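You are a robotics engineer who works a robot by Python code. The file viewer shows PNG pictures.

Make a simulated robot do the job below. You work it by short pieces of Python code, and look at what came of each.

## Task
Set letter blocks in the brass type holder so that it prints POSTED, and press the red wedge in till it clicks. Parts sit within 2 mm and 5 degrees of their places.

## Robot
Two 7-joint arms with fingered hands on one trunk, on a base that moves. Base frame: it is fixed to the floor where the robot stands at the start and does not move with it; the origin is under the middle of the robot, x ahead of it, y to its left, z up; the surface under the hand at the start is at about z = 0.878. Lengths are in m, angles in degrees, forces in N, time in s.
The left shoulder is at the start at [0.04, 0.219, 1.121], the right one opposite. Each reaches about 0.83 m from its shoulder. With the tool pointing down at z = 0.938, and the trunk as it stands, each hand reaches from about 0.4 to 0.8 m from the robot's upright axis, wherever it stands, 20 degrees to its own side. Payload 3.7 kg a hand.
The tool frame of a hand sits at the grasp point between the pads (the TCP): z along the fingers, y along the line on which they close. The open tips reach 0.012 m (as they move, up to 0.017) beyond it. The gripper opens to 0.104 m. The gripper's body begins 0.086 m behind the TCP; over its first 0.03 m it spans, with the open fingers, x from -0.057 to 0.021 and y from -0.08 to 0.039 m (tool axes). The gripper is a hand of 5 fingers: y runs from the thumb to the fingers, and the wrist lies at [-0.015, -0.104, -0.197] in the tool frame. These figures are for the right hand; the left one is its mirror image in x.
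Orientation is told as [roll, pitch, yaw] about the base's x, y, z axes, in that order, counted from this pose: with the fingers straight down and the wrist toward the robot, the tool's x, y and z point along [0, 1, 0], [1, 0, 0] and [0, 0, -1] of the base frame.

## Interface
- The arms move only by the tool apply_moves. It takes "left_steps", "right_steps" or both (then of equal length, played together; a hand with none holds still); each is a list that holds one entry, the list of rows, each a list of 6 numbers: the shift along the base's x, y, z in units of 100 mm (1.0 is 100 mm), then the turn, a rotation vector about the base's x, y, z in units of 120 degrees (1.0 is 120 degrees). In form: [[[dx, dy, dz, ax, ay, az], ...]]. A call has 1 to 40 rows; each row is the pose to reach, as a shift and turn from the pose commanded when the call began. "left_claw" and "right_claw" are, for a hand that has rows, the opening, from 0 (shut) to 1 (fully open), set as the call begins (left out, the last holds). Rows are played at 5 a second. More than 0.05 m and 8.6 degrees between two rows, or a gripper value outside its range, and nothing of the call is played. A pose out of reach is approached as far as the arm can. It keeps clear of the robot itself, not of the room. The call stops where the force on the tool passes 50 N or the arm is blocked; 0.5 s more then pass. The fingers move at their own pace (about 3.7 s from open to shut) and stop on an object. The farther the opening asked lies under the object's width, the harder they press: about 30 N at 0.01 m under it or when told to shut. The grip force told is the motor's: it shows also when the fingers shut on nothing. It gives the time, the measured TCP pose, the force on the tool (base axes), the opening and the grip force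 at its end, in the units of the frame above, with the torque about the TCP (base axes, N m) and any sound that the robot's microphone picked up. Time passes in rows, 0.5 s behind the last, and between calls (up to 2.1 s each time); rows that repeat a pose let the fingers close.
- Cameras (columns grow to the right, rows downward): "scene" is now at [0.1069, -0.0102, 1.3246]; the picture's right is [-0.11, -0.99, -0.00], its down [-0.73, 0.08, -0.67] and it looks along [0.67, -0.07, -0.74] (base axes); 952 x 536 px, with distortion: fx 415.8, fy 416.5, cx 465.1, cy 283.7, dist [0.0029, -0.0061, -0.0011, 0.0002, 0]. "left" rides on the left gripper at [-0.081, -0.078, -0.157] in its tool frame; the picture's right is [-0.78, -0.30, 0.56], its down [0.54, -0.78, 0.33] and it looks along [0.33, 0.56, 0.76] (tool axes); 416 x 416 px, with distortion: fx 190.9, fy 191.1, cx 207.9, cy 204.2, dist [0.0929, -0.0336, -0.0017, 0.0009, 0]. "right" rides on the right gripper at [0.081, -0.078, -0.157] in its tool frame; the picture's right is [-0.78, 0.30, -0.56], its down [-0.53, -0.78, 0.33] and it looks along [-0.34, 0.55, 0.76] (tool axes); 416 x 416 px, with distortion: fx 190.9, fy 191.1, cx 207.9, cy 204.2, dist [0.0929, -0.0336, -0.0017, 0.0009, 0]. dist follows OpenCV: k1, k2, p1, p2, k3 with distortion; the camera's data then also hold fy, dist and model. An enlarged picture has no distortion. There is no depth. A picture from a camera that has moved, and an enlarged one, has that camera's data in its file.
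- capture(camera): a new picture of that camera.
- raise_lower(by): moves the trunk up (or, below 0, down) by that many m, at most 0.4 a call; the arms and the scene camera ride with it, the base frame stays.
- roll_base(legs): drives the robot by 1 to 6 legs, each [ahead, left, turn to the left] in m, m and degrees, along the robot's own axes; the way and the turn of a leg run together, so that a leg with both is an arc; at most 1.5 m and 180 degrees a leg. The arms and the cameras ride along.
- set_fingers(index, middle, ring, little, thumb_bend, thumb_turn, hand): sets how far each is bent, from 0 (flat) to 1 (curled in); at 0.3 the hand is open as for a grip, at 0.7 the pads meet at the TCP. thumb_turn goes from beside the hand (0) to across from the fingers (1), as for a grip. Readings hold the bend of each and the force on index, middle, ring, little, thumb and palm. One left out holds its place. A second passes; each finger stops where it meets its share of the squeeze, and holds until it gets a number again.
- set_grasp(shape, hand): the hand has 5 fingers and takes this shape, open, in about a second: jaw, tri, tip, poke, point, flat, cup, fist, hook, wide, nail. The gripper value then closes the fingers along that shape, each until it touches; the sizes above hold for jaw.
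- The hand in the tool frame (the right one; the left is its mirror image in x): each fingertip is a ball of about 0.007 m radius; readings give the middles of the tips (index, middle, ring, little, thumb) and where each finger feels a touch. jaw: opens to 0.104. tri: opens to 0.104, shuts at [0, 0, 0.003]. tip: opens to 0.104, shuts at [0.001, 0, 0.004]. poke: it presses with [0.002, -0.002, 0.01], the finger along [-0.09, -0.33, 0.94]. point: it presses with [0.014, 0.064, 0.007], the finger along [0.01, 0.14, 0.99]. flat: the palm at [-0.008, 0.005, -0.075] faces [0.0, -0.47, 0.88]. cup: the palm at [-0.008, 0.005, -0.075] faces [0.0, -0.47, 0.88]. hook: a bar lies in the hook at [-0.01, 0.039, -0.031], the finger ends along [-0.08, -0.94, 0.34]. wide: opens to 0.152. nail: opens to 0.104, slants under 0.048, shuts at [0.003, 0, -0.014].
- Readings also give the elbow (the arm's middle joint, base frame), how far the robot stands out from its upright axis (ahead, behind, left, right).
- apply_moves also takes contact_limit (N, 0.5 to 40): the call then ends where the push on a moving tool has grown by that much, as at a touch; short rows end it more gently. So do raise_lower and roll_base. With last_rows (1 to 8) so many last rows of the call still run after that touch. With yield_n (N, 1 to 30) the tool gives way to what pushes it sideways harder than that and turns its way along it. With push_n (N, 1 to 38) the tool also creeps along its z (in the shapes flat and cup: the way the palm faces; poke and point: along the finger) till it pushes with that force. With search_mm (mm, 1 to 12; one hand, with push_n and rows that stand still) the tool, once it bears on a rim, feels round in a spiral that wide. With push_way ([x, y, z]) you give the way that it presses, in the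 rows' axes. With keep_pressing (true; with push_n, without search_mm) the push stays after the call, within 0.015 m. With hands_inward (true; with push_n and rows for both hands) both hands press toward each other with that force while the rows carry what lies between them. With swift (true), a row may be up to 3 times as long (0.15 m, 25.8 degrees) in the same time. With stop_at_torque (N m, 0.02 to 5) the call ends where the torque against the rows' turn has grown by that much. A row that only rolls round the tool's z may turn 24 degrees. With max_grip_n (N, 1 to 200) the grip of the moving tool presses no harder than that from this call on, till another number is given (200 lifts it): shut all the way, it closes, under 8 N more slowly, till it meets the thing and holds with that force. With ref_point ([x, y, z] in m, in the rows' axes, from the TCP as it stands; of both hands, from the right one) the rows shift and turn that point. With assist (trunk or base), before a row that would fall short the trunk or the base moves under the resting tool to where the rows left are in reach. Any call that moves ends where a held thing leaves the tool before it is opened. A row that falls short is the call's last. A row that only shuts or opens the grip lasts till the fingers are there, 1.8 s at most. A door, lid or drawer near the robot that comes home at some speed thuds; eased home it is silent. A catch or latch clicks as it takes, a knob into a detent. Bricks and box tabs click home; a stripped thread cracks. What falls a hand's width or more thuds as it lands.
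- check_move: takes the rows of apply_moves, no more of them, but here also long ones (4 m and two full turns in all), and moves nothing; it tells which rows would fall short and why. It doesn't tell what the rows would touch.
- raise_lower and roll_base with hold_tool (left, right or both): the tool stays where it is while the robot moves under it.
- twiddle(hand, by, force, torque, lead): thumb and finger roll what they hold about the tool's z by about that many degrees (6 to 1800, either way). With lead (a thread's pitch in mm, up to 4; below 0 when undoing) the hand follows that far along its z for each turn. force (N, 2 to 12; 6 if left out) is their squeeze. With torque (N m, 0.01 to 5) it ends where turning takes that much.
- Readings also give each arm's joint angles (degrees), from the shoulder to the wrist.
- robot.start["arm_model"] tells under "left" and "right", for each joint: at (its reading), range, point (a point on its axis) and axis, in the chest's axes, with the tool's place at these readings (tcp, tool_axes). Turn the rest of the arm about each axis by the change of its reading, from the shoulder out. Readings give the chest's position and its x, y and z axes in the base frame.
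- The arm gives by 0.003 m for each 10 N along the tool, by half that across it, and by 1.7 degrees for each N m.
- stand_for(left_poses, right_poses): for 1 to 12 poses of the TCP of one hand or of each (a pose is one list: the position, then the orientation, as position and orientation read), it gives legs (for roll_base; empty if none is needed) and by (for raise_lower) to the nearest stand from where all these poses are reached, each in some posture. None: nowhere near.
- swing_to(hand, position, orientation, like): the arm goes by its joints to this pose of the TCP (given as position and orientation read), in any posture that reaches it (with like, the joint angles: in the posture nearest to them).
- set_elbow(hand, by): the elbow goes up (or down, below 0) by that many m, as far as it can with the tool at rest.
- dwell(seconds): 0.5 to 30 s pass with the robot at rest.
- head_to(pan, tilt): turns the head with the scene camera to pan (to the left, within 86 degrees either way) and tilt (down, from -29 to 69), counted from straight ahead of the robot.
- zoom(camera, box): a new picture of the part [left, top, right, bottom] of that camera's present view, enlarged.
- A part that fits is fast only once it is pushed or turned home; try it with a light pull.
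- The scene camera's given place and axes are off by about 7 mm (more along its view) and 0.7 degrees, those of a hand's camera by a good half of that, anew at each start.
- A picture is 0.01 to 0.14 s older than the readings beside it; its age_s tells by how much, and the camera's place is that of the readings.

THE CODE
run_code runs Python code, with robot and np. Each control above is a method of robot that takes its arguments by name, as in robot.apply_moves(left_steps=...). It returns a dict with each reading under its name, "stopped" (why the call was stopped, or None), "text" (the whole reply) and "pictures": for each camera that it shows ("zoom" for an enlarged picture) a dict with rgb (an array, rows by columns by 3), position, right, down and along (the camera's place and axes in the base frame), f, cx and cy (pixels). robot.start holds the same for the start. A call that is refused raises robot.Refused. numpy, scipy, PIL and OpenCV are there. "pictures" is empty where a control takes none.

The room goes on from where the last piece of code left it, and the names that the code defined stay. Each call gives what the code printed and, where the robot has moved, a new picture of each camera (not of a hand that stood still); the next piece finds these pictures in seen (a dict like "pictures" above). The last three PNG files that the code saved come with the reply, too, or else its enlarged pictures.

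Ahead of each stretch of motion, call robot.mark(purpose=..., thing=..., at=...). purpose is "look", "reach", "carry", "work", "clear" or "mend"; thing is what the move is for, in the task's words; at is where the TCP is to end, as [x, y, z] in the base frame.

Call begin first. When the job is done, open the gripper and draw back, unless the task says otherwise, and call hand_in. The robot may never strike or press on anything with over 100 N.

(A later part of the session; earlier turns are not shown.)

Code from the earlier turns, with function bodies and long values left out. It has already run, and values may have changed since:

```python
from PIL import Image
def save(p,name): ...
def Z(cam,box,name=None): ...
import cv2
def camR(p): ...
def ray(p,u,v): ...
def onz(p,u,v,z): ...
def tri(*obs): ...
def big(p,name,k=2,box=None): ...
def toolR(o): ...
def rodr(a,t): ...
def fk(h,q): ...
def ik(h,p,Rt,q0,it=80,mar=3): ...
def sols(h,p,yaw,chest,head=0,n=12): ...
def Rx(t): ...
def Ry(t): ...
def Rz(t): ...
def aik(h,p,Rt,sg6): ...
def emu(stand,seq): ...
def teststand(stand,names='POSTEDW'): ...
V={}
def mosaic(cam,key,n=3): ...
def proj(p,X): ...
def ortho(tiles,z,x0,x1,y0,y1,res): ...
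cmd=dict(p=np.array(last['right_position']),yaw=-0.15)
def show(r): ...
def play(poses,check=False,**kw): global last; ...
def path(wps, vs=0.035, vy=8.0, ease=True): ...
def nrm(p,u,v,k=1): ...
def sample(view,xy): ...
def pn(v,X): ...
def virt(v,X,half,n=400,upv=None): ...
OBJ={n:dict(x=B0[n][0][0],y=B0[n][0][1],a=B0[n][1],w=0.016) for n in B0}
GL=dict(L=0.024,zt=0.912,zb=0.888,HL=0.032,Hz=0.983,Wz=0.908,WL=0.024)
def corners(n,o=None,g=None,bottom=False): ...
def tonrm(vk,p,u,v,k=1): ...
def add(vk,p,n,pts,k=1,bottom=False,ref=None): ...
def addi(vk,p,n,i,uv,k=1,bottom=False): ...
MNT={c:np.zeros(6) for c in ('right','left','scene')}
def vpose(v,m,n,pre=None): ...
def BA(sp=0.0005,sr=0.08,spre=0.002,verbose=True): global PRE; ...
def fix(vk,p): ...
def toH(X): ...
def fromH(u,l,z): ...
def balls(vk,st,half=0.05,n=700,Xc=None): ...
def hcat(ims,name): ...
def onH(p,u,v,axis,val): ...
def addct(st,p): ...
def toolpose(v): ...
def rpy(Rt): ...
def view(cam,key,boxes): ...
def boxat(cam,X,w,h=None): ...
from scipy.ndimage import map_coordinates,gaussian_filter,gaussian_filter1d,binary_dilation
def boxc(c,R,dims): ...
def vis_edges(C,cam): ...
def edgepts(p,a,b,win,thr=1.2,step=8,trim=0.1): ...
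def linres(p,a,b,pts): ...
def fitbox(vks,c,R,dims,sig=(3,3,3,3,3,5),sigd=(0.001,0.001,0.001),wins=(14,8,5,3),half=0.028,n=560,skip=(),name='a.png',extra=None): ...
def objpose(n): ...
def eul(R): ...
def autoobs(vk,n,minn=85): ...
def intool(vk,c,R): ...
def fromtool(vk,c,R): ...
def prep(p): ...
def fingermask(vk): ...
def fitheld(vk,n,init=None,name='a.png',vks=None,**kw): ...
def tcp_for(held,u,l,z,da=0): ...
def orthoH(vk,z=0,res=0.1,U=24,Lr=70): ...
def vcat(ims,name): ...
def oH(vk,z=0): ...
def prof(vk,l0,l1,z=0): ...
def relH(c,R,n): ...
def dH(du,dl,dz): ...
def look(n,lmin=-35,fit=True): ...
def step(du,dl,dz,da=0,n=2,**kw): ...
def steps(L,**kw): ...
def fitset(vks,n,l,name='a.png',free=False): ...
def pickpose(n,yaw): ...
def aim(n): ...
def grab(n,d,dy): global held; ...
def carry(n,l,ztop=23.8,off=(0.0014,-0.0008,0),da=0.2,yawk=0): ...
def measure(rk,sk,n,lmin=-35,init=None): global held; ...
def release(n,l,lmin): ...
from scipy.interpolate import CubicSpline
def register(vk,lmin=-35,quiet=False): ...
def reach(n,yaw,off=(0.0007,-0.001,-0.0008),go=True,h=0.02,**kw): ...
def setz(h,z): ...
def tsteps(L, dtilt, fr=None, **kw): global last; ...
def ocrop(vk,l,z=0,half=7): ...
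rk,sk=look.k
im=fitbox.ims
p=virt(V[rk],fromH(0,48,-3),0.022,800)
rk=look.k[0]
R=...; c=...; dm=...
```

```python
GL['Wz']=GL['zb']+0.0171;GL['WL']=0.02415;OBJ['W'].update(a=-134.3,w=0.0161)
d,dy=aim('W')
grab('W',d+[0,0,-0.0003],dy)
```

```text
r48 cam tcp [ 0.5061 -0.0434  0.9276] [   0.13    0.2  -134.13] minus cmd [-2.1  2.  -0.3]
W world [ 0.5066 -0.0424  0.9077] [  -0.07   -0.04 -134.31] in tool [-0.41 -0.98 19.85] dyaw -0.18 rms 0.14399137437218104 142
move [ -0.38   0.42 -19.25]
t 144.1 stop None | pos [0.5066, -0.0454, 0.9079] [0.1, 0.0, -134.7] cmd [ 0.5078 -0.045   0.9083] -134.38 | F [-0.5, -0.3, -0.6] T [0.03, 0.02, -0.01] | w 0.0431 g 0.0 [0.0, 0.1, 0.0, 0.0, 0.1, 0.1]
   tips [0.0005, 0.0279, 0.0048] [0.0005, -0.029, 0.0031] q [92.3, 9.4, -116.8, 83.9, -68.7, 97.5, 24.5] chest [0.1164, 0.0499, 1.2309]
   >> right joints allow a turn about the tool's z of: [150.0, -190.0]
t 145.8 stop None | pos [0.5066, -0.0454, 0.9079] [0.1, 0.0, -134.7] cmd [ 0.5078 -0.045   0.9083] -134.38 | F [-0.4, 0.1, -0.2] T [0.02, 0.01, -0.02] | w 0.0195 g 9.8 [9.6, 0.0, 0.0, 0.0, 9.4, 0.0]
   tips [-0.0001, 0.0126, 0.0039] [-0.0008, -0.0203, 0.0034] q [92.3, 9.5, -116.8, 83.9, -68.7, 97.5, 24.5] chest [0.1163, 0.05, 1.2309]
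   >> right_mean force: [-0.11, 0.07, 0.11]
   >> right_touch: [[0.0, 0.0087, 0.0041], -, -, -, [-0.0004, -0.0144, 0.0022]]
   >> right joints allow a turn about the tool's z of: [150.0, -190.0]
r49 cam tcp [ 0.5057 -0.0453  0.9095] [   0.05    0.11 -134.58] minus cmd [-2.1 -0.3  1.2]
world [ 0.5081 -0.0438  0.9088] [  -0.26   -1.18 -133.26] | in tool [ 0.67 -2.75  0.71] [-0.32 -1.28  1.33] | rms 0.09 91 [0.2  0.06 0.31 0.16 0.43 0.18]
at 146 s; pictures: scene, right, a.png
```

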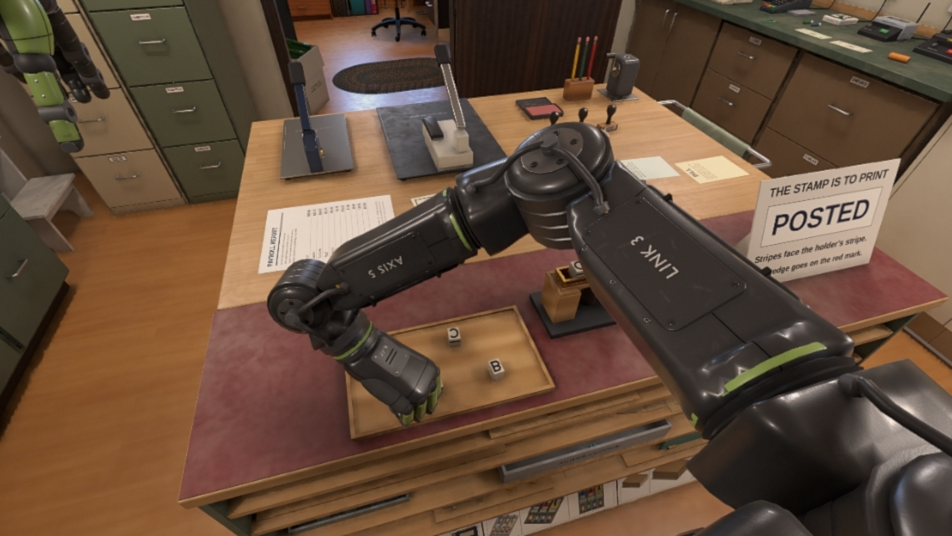

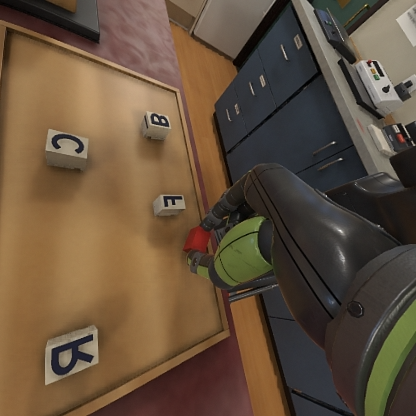

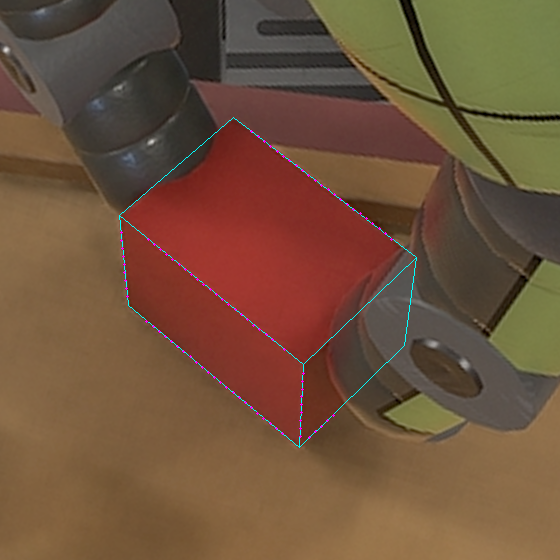

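```python
register1=register
def register(vk,lmin=None,quiet=False):
    v=V[vk];v['R'],v['t']=vpose(v,MNT[v['cam']],np.zeros(6));hand=v['cam']=='right'
    def grad(pr): return np.gradient(gaussian_filter1d(pr[:,:2].sum(1),2))
    def best(g,xs,ed,c0,w):
        f=CubicSpline(xs[::-1],g[::-1]);sh=np.arange(c0-w,c0+w,0.005);sc=sum(np.tanh(s*f(e+sh)/25) for e,s in ed);return sh[sc.argmax()],sc.max()
    if hand:
        t,_=toolpose(v);z=0.3*t[2]+0.3*v['state']['right_position'][2]+0.4*(v['cmd']['p'][2]+0.0008);v['t']=v['t']+[0,0,z-t[2]]
    o=fromH(0,0,0);Q=Rz(np.radians(-0.08));v['R']=Q@v['R'];v['t']=o+Q@(v['t']-o)
    im,us,ls=orthoH(vk,0,res=0.05);T=TPL[v['cam']]
    m=cv2.matchTemplate(feat(im[:,:330]),T,cv2.TM_CCOEFF_NORMED);i,j=np.unravel_index(m.argmax(),m.shape)
    pk=lambda a,b,c:0.5*(a-c)/(a-2*b+c)
    a=-(i+pk(*m[i-1:i+2,j])-132)*0.05;dl=-(j+pk(*m[i,j-1:j+2])-115)*0.05
    v['t']=v['t']-dH(a,dl,0);print(vk,'reg du %.2f dl %.2f ncc %.2f'%(a,dl,m.max()),toH(v['t']).round(2))
def feat(im):
    I=np.sqrt(im.astype(np.float32));return gaussian_filter(I,(3,3,0))-gaussian_filter(I,(15,15,0))
TPL={V[k]['cam']:feat(orthoH(k,0,res=0.05)[0][:,:330])[132:828,115:200].copy() for k in ('r46','s46')}
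for k in ('r45','r44','r40','s44'):
    print(toH(V[k]['t']).round(2));register(k)
r=carry('W',52.6,ztop=21.0,off=(0.0022,-0.0007,0),da=0.4)
C,e=look('W')
hcat([ocrop(look.k[0],55,half=14),ocrop(look.k[1],55,half=14)],'b.png')
```

```text
[-68.24 108.48 174.04]
r45 reg du 1.25 dl 0.49 ncc 0.92 [-68.31 108.47 174.26]
[-67.73 113.21 183.67]
r44 reg du 1.32 dl 0.56 ncc 0.94 [-67.62 113.   183.14]
[-73.65  98.77 199.85]
r40 reg du 0.17 dl 0.91 ncc 0.90 [-73.71  98.85 200.12]
[-422.44  335.07  461.85]
s44 reg du 0.80 dl 0.11 ncc 0.92 [-422.52  334.98  461.85]
[ 0.5832 -0.3374  1.0002] -10.629424621335993 21 every row is in reach
t 151.1 stop None | pos [0.5813, -0.3374, 0.9999] [0.0, 0.3, -10.8] cmd [ 0.5832 -0.3374  1.0002] -10.63 | F [-0.3, 0.0, 0.0] T [0.0, -0.02, 0.0] | w 0.0173 g 9.9 [9.3, 0.1, 0.0, 0.0, 9.2, 0.0]
   tips [-0.0001, 0.0135, 0.0038] [-0.0008, -0.0203, 0.0034] q [113.6, 78.9, -122.7, 114.9, -120.9, 56.0, -122.5] chest [0.1145, 0.0472, 1.2312]
   >> right_touch: [[0.0005, 0.009, 0.004], -, -, -, [0.0007, -0.0146, 0.003]]
   >> right joints allow a turn about the tool's z of: [320.0, -20.0]
r50 cam tcp [ 0.5811 -0.337   1.0009] [  0.04   0.36 -10.7 ] minus cmd [-2.1  0.4  0.7]
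r50 reg du 1.00 dl 0.98 ncc 0.90 [-73.02 128.35 180.93]
s50 reg du 0.83 dl 0.01 ncc 0.84 [-422.55  335.09  462.45]
 as gripped
   in holder: top ctr [-0.61 51.35 21.47] bottom ctr [-0.33 51.27  4.37] rpy [-0.27 -0.92  0.25] | bottom u [-12.44 -12.37  11.78  11.71] l [59.26 43.16 43.27 59.37]
 hand cam 0.31 65
   in holder: top ctr [-0.42 51.55 21.4 ] bottom ctr [-0.43 51.48  4.3 ] rpy [-0.23  0.04 -0.45] | bottom u [-12.44 -12.57  11.58  11.71] l [59.62 43.52 43.33 59.43]
   in tool [ 0.87 -2.56  0.78] [-0.28 -0.33  0.63]
 scene cam 0.16 54
   in holder: top ctr [-0.62 51.67 21.4 ] bottom ctr [-0.66 51.65  4.3 ] rpy [-0.09  0.16 -0.62] | bottom u [-12.65 -12.83  11.32  11.5 ] l [59.83 43.73 43.47 59.56]
at 151 s; pictures: scene, right, a.png, b.png
```

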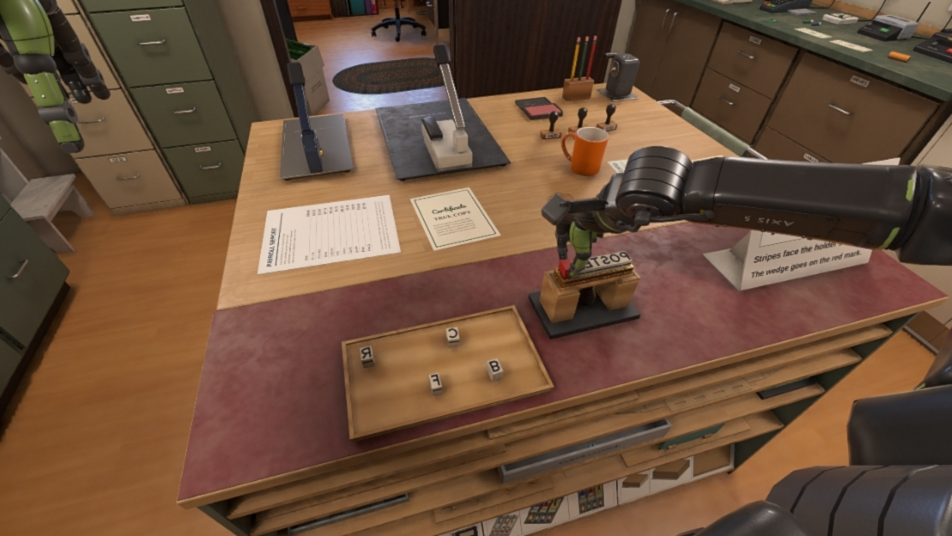

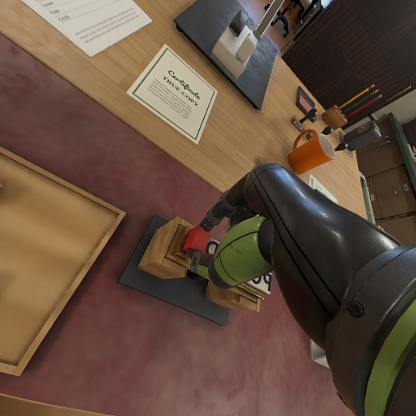

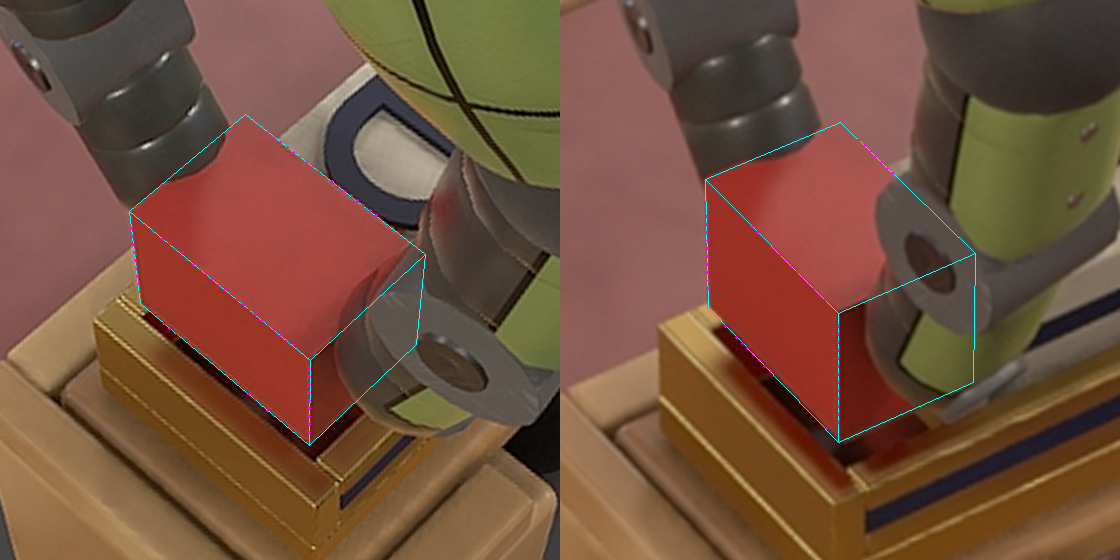

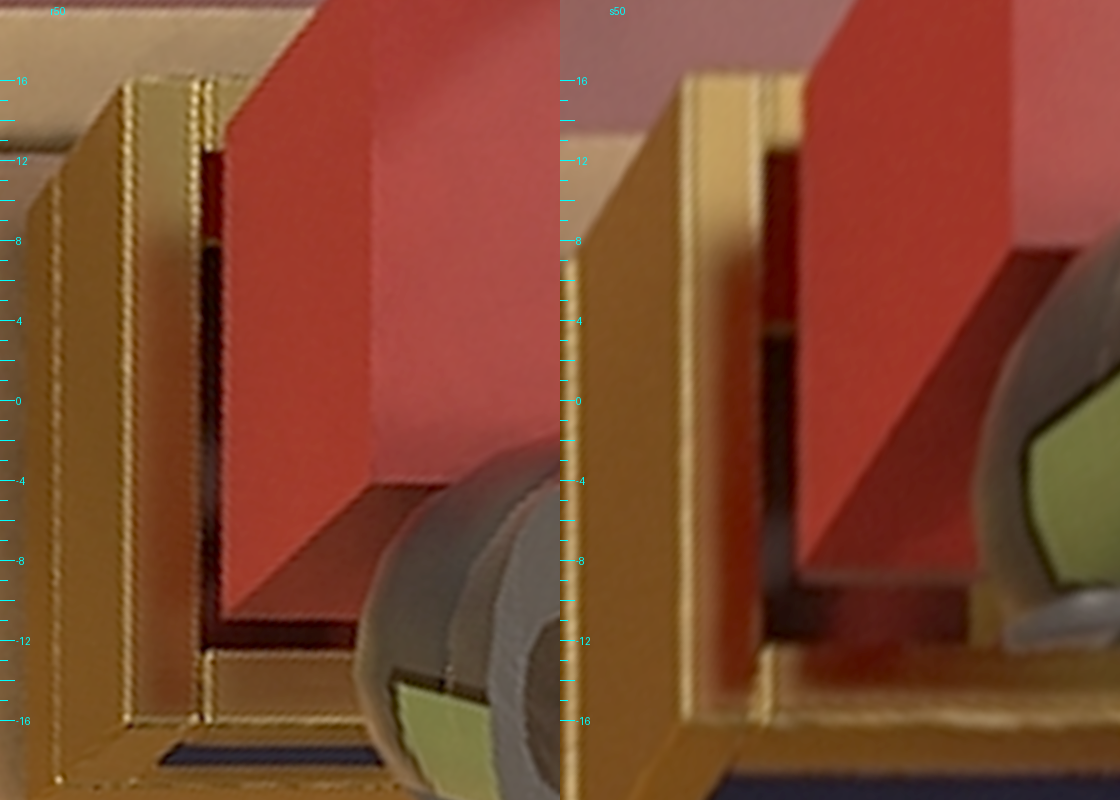

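```python
held=setz(measure.h,0.0013)
r=steps([(0.05,-0.5,-1.2,0.2),(0.1,-1.0,-2.4,0.4)])
C,e=look('W')
hcat([ocrop(look.k[0],55,half=14),ocrop(look.k[1],55,half=14)],'b.png')
```

```text
t 151.9 stop None | pos [0.5822, -0.3379, 0.9976] [0.0, 0.4, -10.1] cmd [ 0.5831 -0.3384  0.9978] -10.23 | F [-0.8, 0.1, 0.0] T [0.01, 0.01, 0.0] | w 0.0173 g 9.8 [9.4, 0.0, 0.0, 0.1, 9.3, 0.1]
   tips [-0.0001, 0.0135, 0.0038] [-0.0008, -0.0203, 0.0034] q [113.3, 79.0, -122.7, 114.5, -120.7, 55.2, -123.3] chest [0.1145, 0.0472, 1.2312]
   >> right_touch: [[-0.0005, 0.0087, 0.0039], -, -, -, [-0.0002, -0.0146, 0.003]]
   >> right joints allow a turn about the tool's z of: [320.0, -20.0]
r51 cam tcp [ 0.582  -0.3379  0.9978] [  0.08   0.42 -10.1 ] minus cmd [-1.1  0.5  0.1]
r51 reg du 1.46 dl 0.92 ncc 0.89 [-73.04 126.75 178.5 ]
s51 reg du 0.69 dl 0.08 ncc 0.83 [-422.51  335.    462.45]
 as gripped
   in holder: top ctr [ 0.43 50.55 18.31] bottom ctr [ 0.4  50.5   1.21] rpy [-0.19  0.1   0.14] | bottom u [-11.69 -11.65  12.5   12.46] l [58.52 42.42 42.48 58.58]
 hand cam 0.15 60
   in holder: top ctr [ 0.38 50.67 18.44] bottom ctr [ 0.27 50.61  1.34] rpy [-0.17  0.37  0.13] | bottom u [-11.82 -11.79  12.36  12.33] l [58.64 42.54 42.59 58.69]
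   in tool [ 0.72 -2.36  1.17] [-0.26 -0.05  0.61]
 scene cam 0.08 54
   in holder: top ctr [ 0.72 50.54 18.44] bottom ctr [ 0.61 50.51  1.34] rpy [-0.09  0.39  0.01] | bottom u [-11.47 -11.47  12.68  12.68] l [58.56 42.46 42.46 58.56]
at 152 s; pictures: scene, a.png, b.png
```

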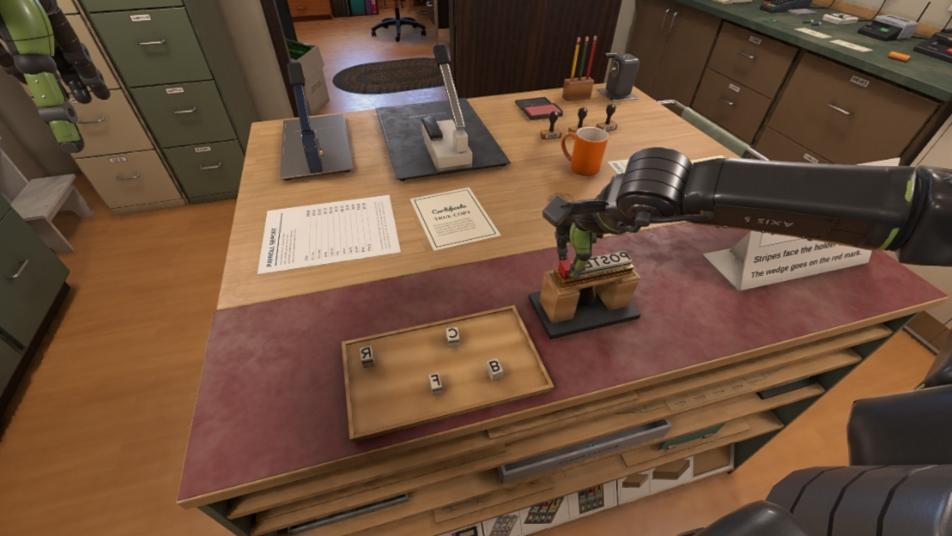

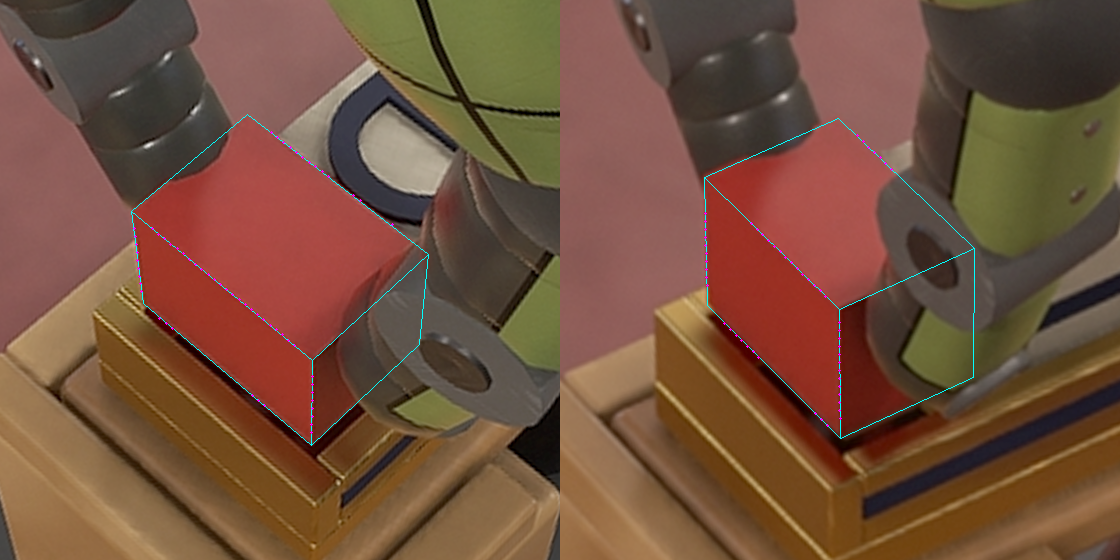

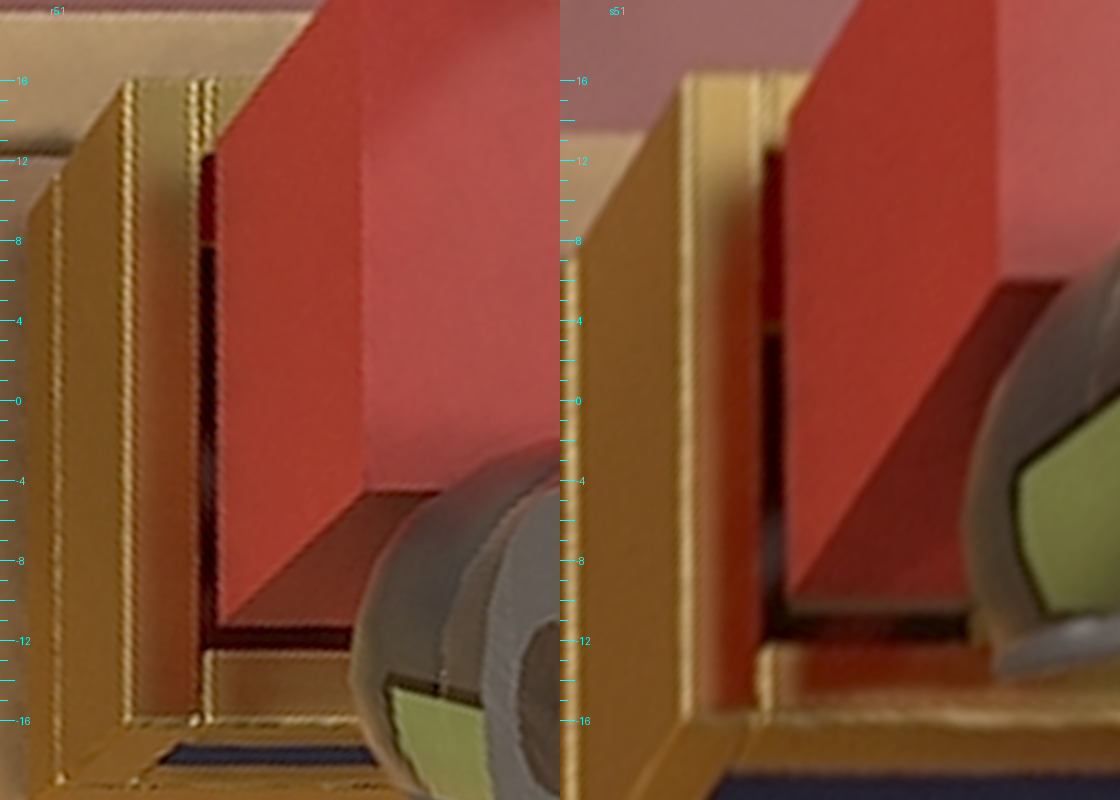

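```python
r=steps([(-0.35,-0.2,-0.6),(-0.45,-0.3,-1.5),(-0.5,-0.3,-2.8),(-0.55,-0.2,-4.8),(-0.6,0.0,-6.8)],contact_limit=3)
C,e=look('W')
hcat([ocrop(look.k[0],55,half=14),ocrop(look.k[1],55,half=14)],'b.png')
```

```text
t 153.4 stop stopped in row 5 (right hand): the force on the tool changed by as much as was asked; the commanded pose now lies on the row's line, as far along as the tool got | pos [0.5829, -0.3378, 0.9975] [0.0, 0.4, -10.1] cmd [ 0.5829 -0.3378  0.9975] -10.1 | F [-0.8, -0.9, 0.8] T [-0.02, -0.04, -0.01] | w 0.0173 g 10.1 [9.4, 0.1, 0.0, 0.0, 9.7, 0.0]
   tips [-0.0001, 0.0135, 0.0038] [-0.0008, -0.0203, 0.0034] q [112.9, 78.8, -122.6, 114.5, -121.1, 55.2, -122.9] chest [0.1143, 0.0471, 1.2312]
   >> right_touch: [[-0.0004, 0.0086, 0.0034], -, -, -, [0.0001, -0.0147, 0.0029]]
   >> right joints allow a turn about the tool's z of: [320.0, -20.0]
   >> stopped in row 5 (right hand): the force on the tool changed by as much as was asked; the commanded pose now lies on the row's line, as far along as the tool got
r52 cam tcp [ 0.5811 -0.3377  0.9974] [  0.07   0.44 -10.18] minus cmd [-1.8  0.1 -0.1]
r52 reg du 1.29 dl -0.30 ncc 0.88 [-73.61 128.15 178.25]
s52 reg du 0.90 dl 0.11 ncc 0.84 [-422.8   334.85  462.45]
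 as gripped
   in holder: top ctr [-0.29 51.83 18.05] bottom ctr [-0.33 51.77  0.95] rpy [-0.2   0.12  0.07] | bottom u [-12.41 -12.39  11.76  11.74] l [59.8  43.7  43.73 59.83]
 hand cam 0.18 83
   in holder: top ctr [-0.08 51.74 18.04] bottom ctr [-0.14 51.03  0.95] rpy [-2.39  0.21  0.03] | bottom u [-12.22 -12.21  11.94  11.93] l [59.06 42.98 42.99 59.08]
   in tool [ 0.52 -2.09  1.32] [-2.46 -0.23  0.58]
 scene cam 0.17 66
   in holder: top ctr [-0.28 51.87 18.04] bottom ctr [-0.35 51.17  0.95] rpy [-2.36  0.22 -0.16] | bottom u [-12.4  -12.45  11.7   11.75] l [59.25 43.16 43.09 59.18]
at 153 s; pictures: scene, a.png, b.png
```

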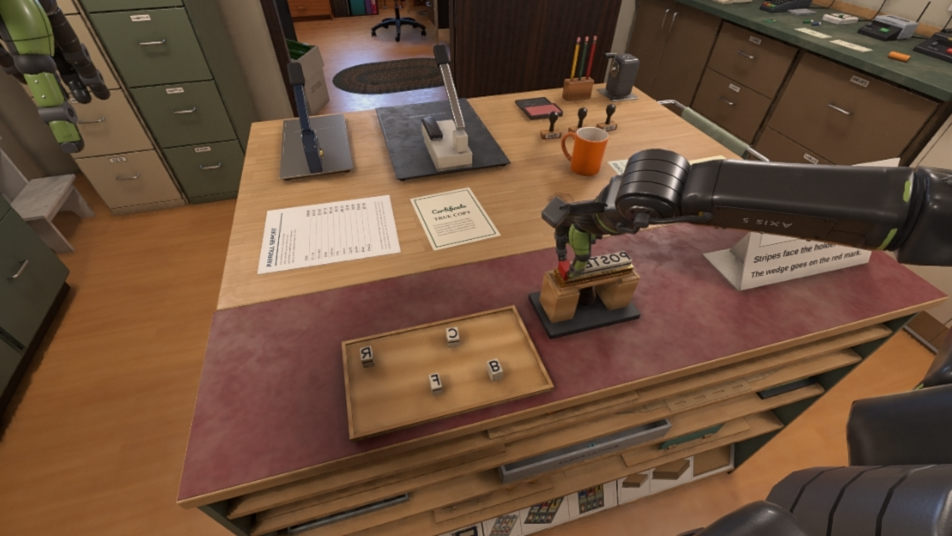

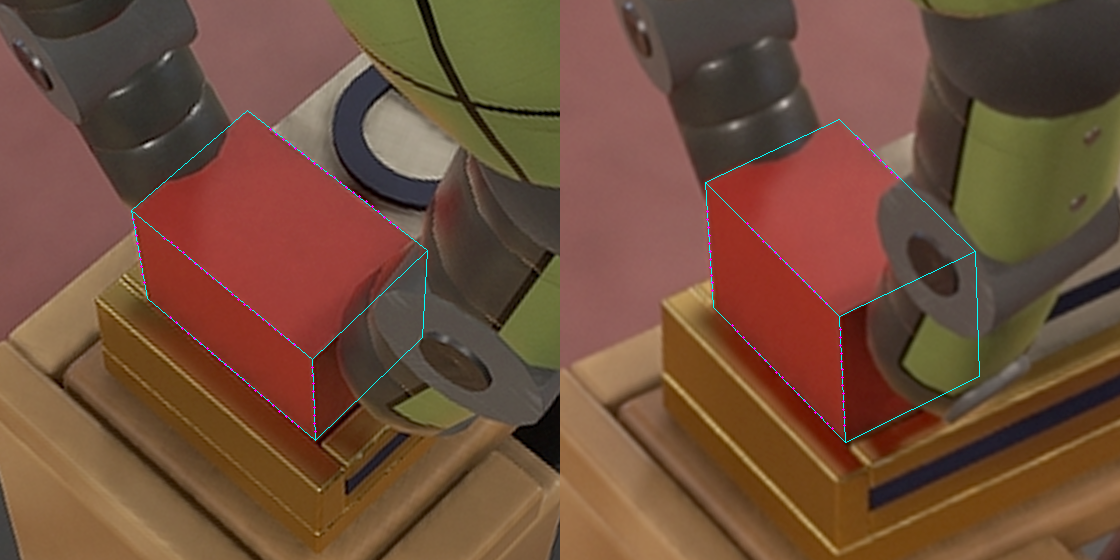

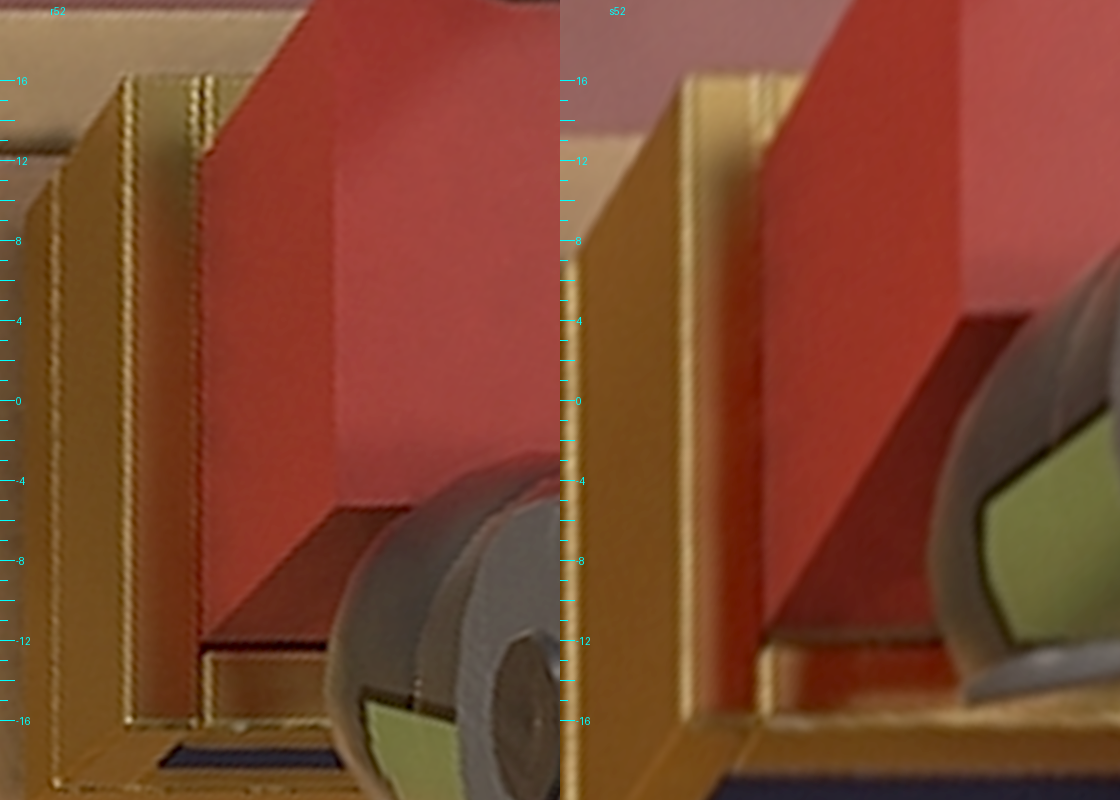

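```python
held=setz(measure.h,0.002);cmd['p']=np.array([0.5827,-0.3386,0.9972]);cmd['yaw']=-10.23
robot.mark(purpose='mend',thing='red wedge',at=(cmd['p']+dH(-0.4,-1.2,0.7)).tolist())
r=tsteps([(-0.1,-0.3,0.7),(-0.35,-1.1,0.7)],[2.4,0,0],fr=[0.3,1])
C,e=look('W')
hcat([ocrop(look.k[0],55,half=14),ocrop(look.k[1],55,half=14)],'b.png')
```

```text
t 154.1 stop None | pos [0.5812, -0.3392, 0.9965] [2.7, 0.0, -10.3] cmd [ 0.5822 -0.3396  0.9979] -10.23 | F [0.2, -1.4, -0.2] T [-0.03, -0.01, 0.0] | w 0.0173 g 10.2 [9.5, 0.0, 0.1, 0.0, 9.4, 0.0]
   tips [-0.0001, 0.0135, 0.0038] [-0.0008, -0.0203, 0.0034] q [112.7, 80.4, -122.3, 114.3, -119.7, 52.8, -123.9] chest [0.1143, 0.0471, 1.2312]
   >> right_touch: [[0.0002, 0.0097, 0.0041], -, -, -, [0.0, -0.0147, 0.0039]]
   >> right joints allow a turn about the tool's z of: [320.0, -20.0]
r53 cam tcp [ 0.5821 -0.3381  0.997 ] [  2.57  -0.07 -10.21] minus cmd [-0.1  1.5 -0.9]
r53 reg du 2.25 dl 0.54 ncc 0.90 [-75.01 120.21 180.48]
s53 reg du 0.83 dl -0.02 ncc 0.84 [-422.81  334.86  462.45]
 as gripped
   in holder: top ctr [ 0.32 50.47 17.08] bottom ctr [ 0.41 50.5  -0.02] rpy [ 0.11 -0.33 -0.02] | bottom u [-11.66 -11.66  12.49  12.49] l [58.56 42.46 42.45 58.55]
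 hand cam 0.44 79
   in holder: top ctr [-0.03 50.81 17.56] bottom ctr [-0.06 51.52  0.47] rpy [ 2.37  0.1  -0.08] | bottom u [-12.12 -12.14  12.01  12.03] l [59.58 43.5  43.46 59.55]
   in tool [ 0.53 -2.12  1.54] [-0.2   0.19  0.5 ]
 scene cam 0.25 65
   in holder: top ctr [ 0.29 50.69 17.56] bottom ctr [ 0.29 51.27  0.47] rpy [ 1.95  0.   -0.29] | bottom u [-11.74 -11.83  12.32  12.41] l [59.37 43.28 43.16 59.25]
at 154 s; pictures: scene, a.png, b.png
```

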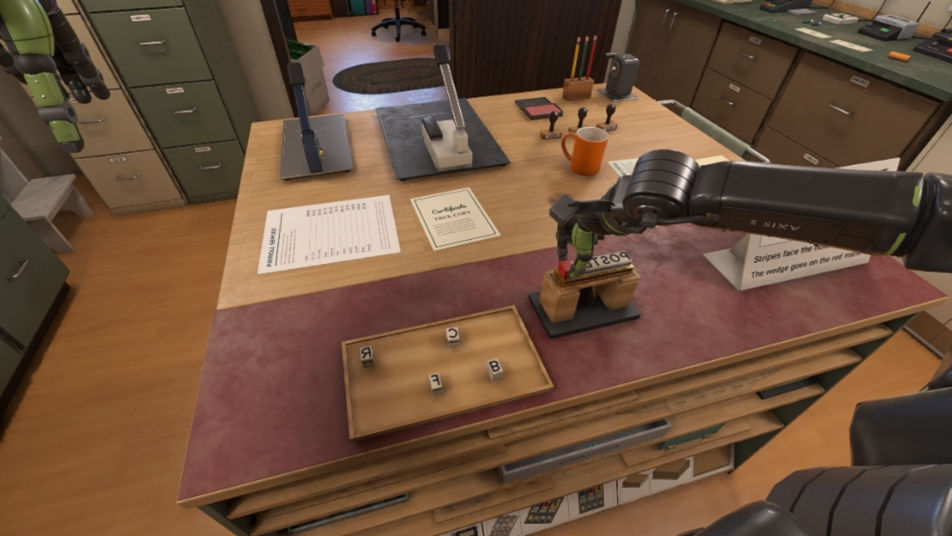

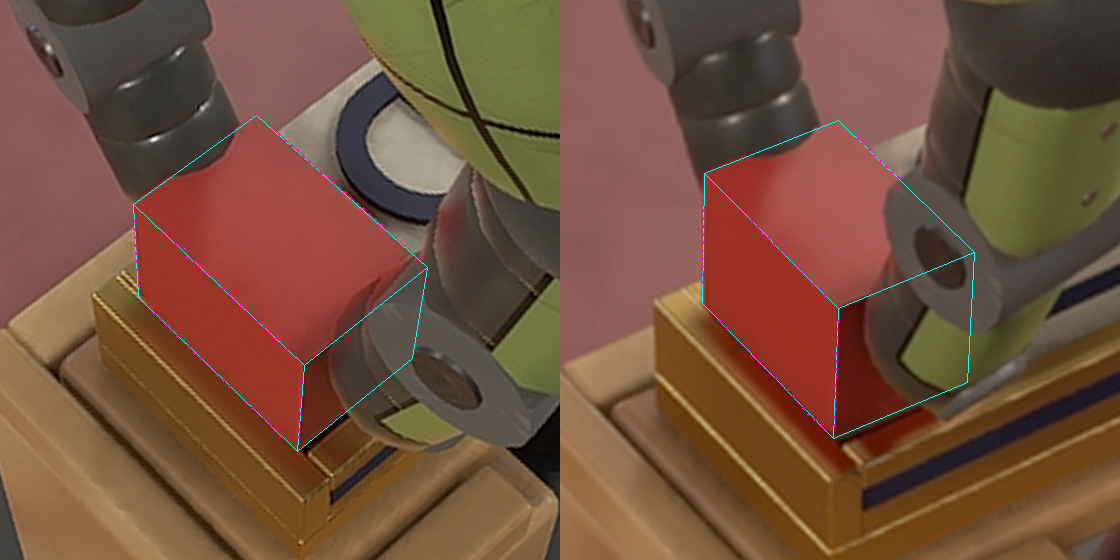

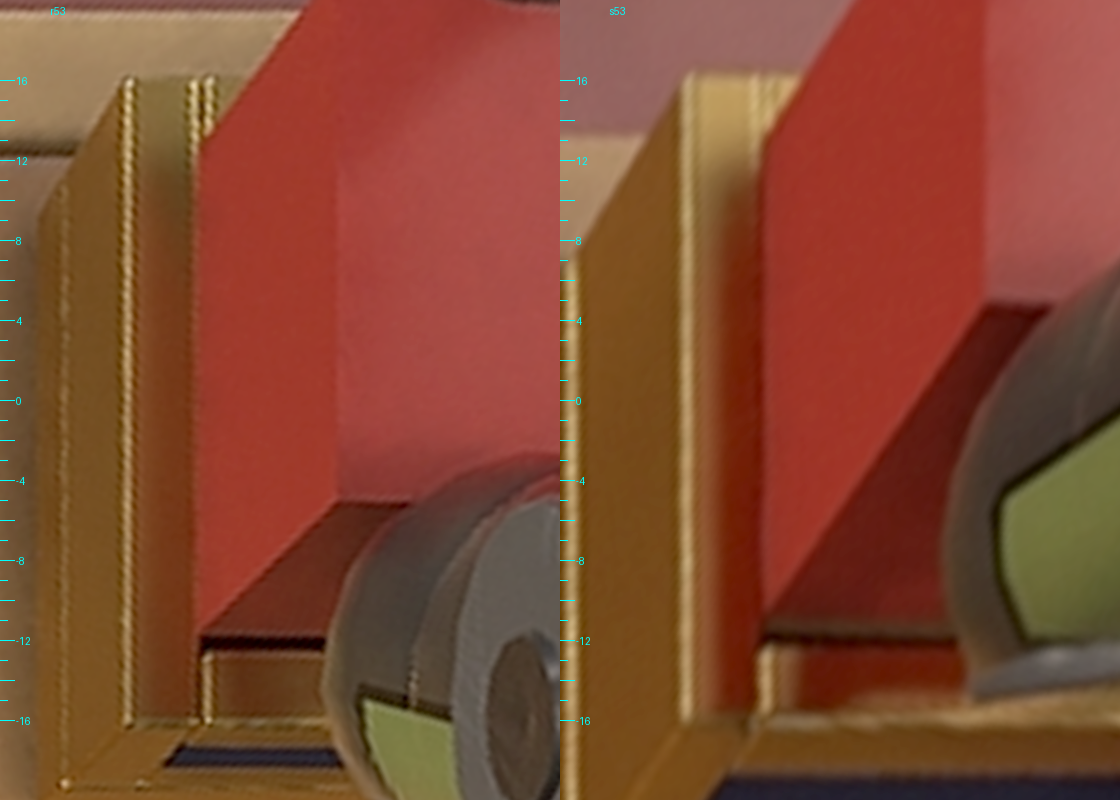

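```python
held=setz(measure.h,0.0018)
r=tsteps([(-0.2,-0.2,0.3),(-0.5,-0.5,0.3)],[-2.3,0,0])
C,e=look('W')
hcat([ocrop(look.k[0],55,half=14),ocrop(look.k[1],55,half=14)],'b.png')
```

```text
t 155.0 stop None | pos [0.5822, -0.3395, 0.9976] [0.3, 0.2, -10.2] cmd [ 0.5816 -0.34    0.9982] -10.23 | F [0.0, 0.2, -0.5] T [-0.02, -0.02, 0.01] | w 0.0173 g 10.1 [9.5, 0.1, 0.0, 0.1, 9.5, 0.0]
   tips [-0.0001, 0.0135, 0.0038] [-0.0008, -0.0203, 0.0034] q [112.7, 79.4, -122.3, 114.5, -121.0, 54.8, -123.3] chest [0.1145, 0.0473, 1.2312]
   >> right_touch: [[0.0004, 0.0092, 0.0034], -, -, -, [0.0008, -0.0149, 0.003]]
   >> right joints allow a turn about the tool's z of: [320.0, -20.0]
r54 cam tcp [ 0.5814 -0.3387  0.997 ] [  0.34   0.17 -10.2 ] minus cmd [-0.2  1.4 -1.2]
r54 reg du 1.56 dl 0.73 ncc 0.89 [-74.23 125.53 178.42]
s54 reg du 0.84 dl -0.02 ncc 0.84 [-422.57  335.12  462.45]
 as gripped
   in holder: top ctr [ 0.16 49.71 17.73] bottom ctr [ 0.05 49.75  0.63] rpy [ 0.13  0.36 -0.08] | bottom u [-12.01 -12.04  12.11  12.14] l [57.82 41.72 41.69 57.79]
 hand cam 0.23 71
   in holder: top ctr [ 0.55 49.63 17.57] bottom ctr [ 0.62 49.22  0.48] rpy [-1.35 -0.22  0.24] | bottom u [-11.49 -11.43  12.72  12.66] l [57.22 41.12 41.23 57.32]
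   in tool [ 0.32 -1.6   1.96] [-1.69 -0.39  0.81]
 scene cam 0.43 50
   in holder: top ctr [ 0.86 49.62 17.57] bottom ctr [ 0.92 49.27  0.47] rpy [-1.17 -0.22 -0.02] | bottom u [-11.15 -11.15  13.    13.  ] l [57.32 41.22 41.21 57.31]
at 155 s; pictures: scene, a.png, b.png
```

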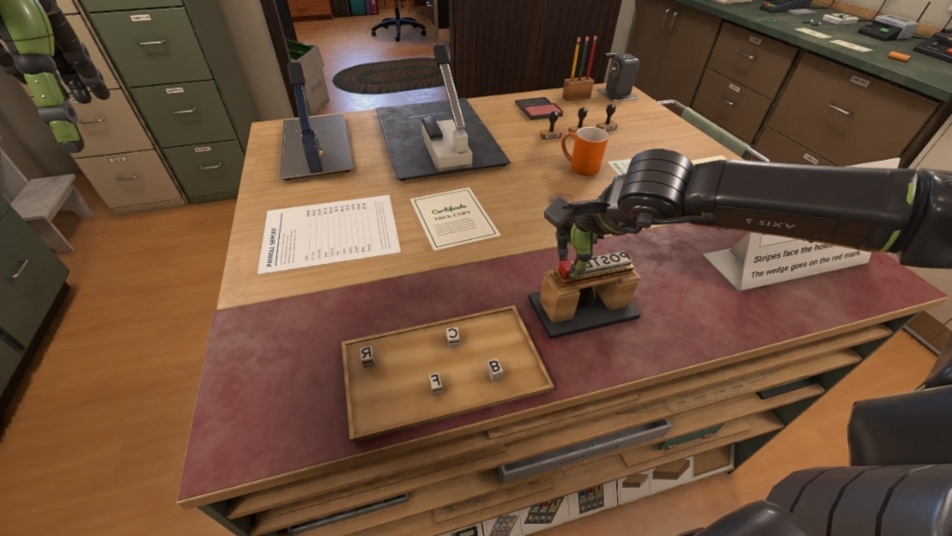

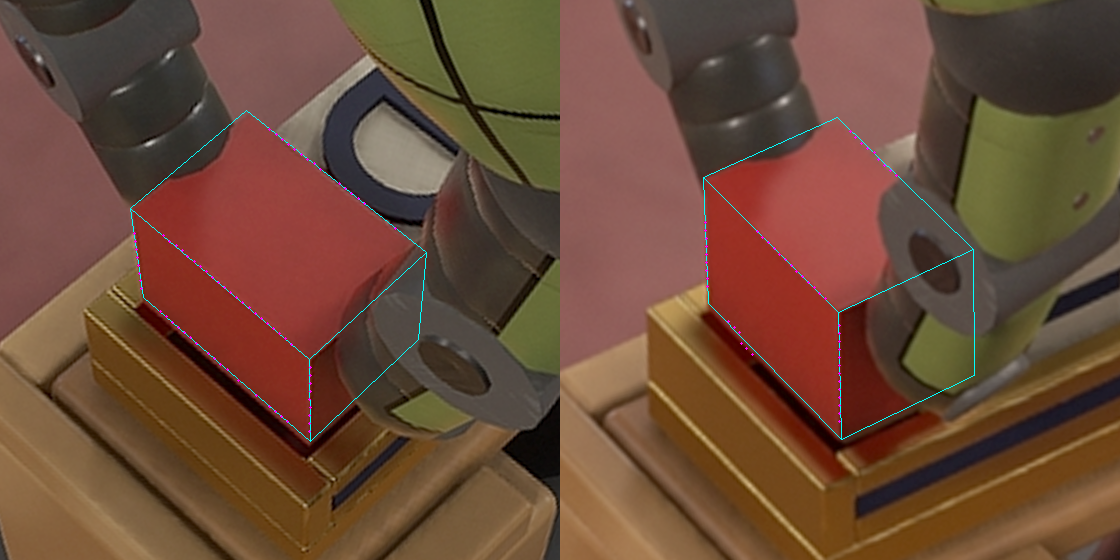

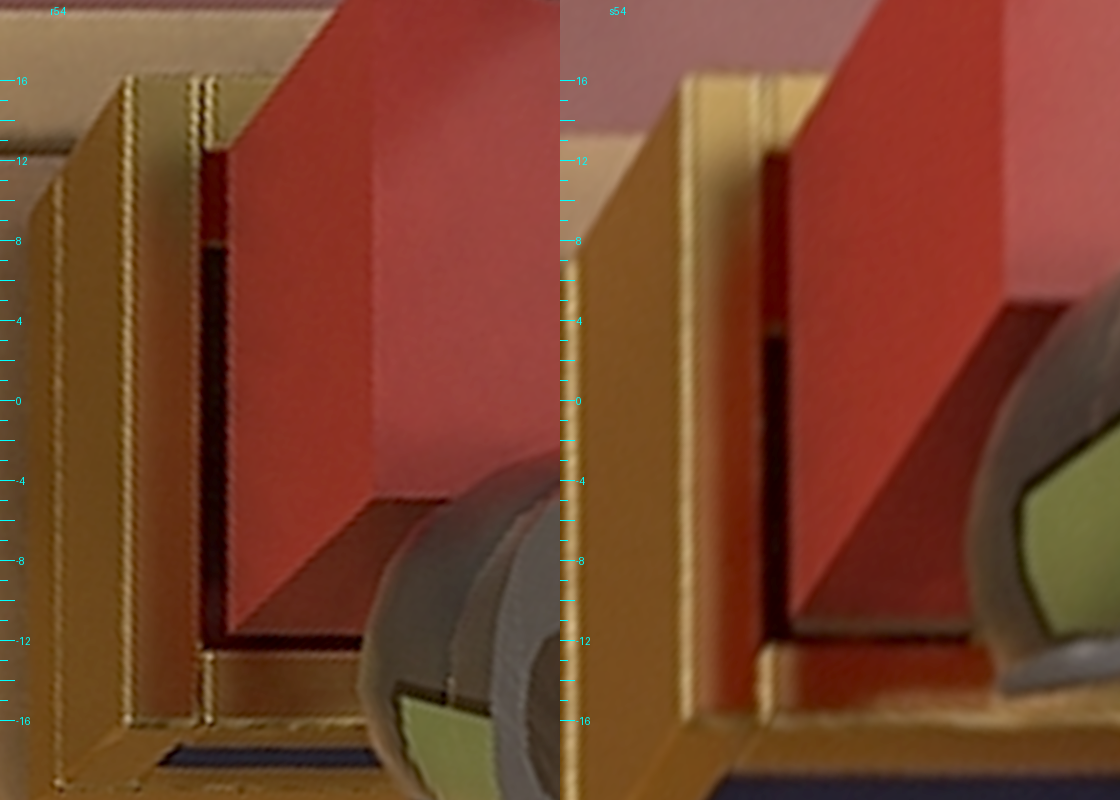

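```python
robot.mark(purpose='carry',thing='red wedge',at=(cmd['p']+dH(-0.4,1,-6)).tolist())
r=steps([(-0.35,0.3,0),(-0.4,0.3,-0.7),(-0.45,0.3,-1.8),(-0.45,0.3,-3.2)],contact_limit=2.5)
C,e=look('W')
hcat([ocrop(look.k[0],55,half=14),ocrop(look.k[1],55,half=14)],'b.png')
```

```text
t 156.8 stop None | pos [0.5814, -0.3386, 0.9938] [0.3, 0.1, -10.2] cmd [ 0.5812 -0.3397  0.995 ] -10.23 | F [1.3, -0.4, 0.7] T [-0.02, 0.0, -0.02] | w 0.0172 g 10.1 [9.9, 0.0, 0.0, 0.0, 9.2, 0.0]
   tips [-0.0001, 0.0135, 0.0038] [-0.0007, -0.0207, 0.0029] q [112.3, 79.4, -122.3, 114.5, -121.5, 54.5, -123.0] chest [0.1146, 0.0474, 1.2312]
   >> right_touch: [[0.0002, 0.0098, 0.0032], -, -, -, [-0.0007, -0.0136, 0.0031]]
   >> right joints allow a turn about the tool's z of: [320.0, -20.0]
r55 cam tcp [ 0.582  -0.339   0.9947] [  0.27   0.1  -10.15] minus cmd [ 0.8  0.6 -0.3]
r55 reg du 2.35 dl 0.65 ncc 0.89 [-74.58 125.49 175.14]
s55 reg du 0.86 dl 0.10 ncc 0.82 [-422.52  335.21  462.45]
 as gripped
   in holder: top ctr [ 0.03 49.55 14.61] bottom ctr [-0.06 49.57 -2.49] rpy [ 0.07  0.29 -0.03] | bottom u [-12.13 -12.14  12.01  12.02] l [57.63 41.53 41.51 57.61]
 hand cam 0.18 53
   in holder: top ctr [ 0.45 49.12 14.73] bottom ctr [ 0.44 48.91 -2.36] rpy [-0.69  0.07  1.82] | bottom u [-11.89 -11.37  12.76  12.25] l [56.57 40.48 41.25 57.34]
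   in tool [-0.03 -1.57  1.67] [-0.96 -0.02  2.35]
 scene cam 0.37 61
   in holder: top ctr [ 0.69 49.04 14.73] bottom ctr [ 0.66 48.94 -2.37] rpy [-0.34  0.09  1.41] | bottom u [-11.61 -11.21  12.93  12.54] l [56.69 40.6  41.19 57.28]
at 157 s; pictures: scene, a.png, b.png
```

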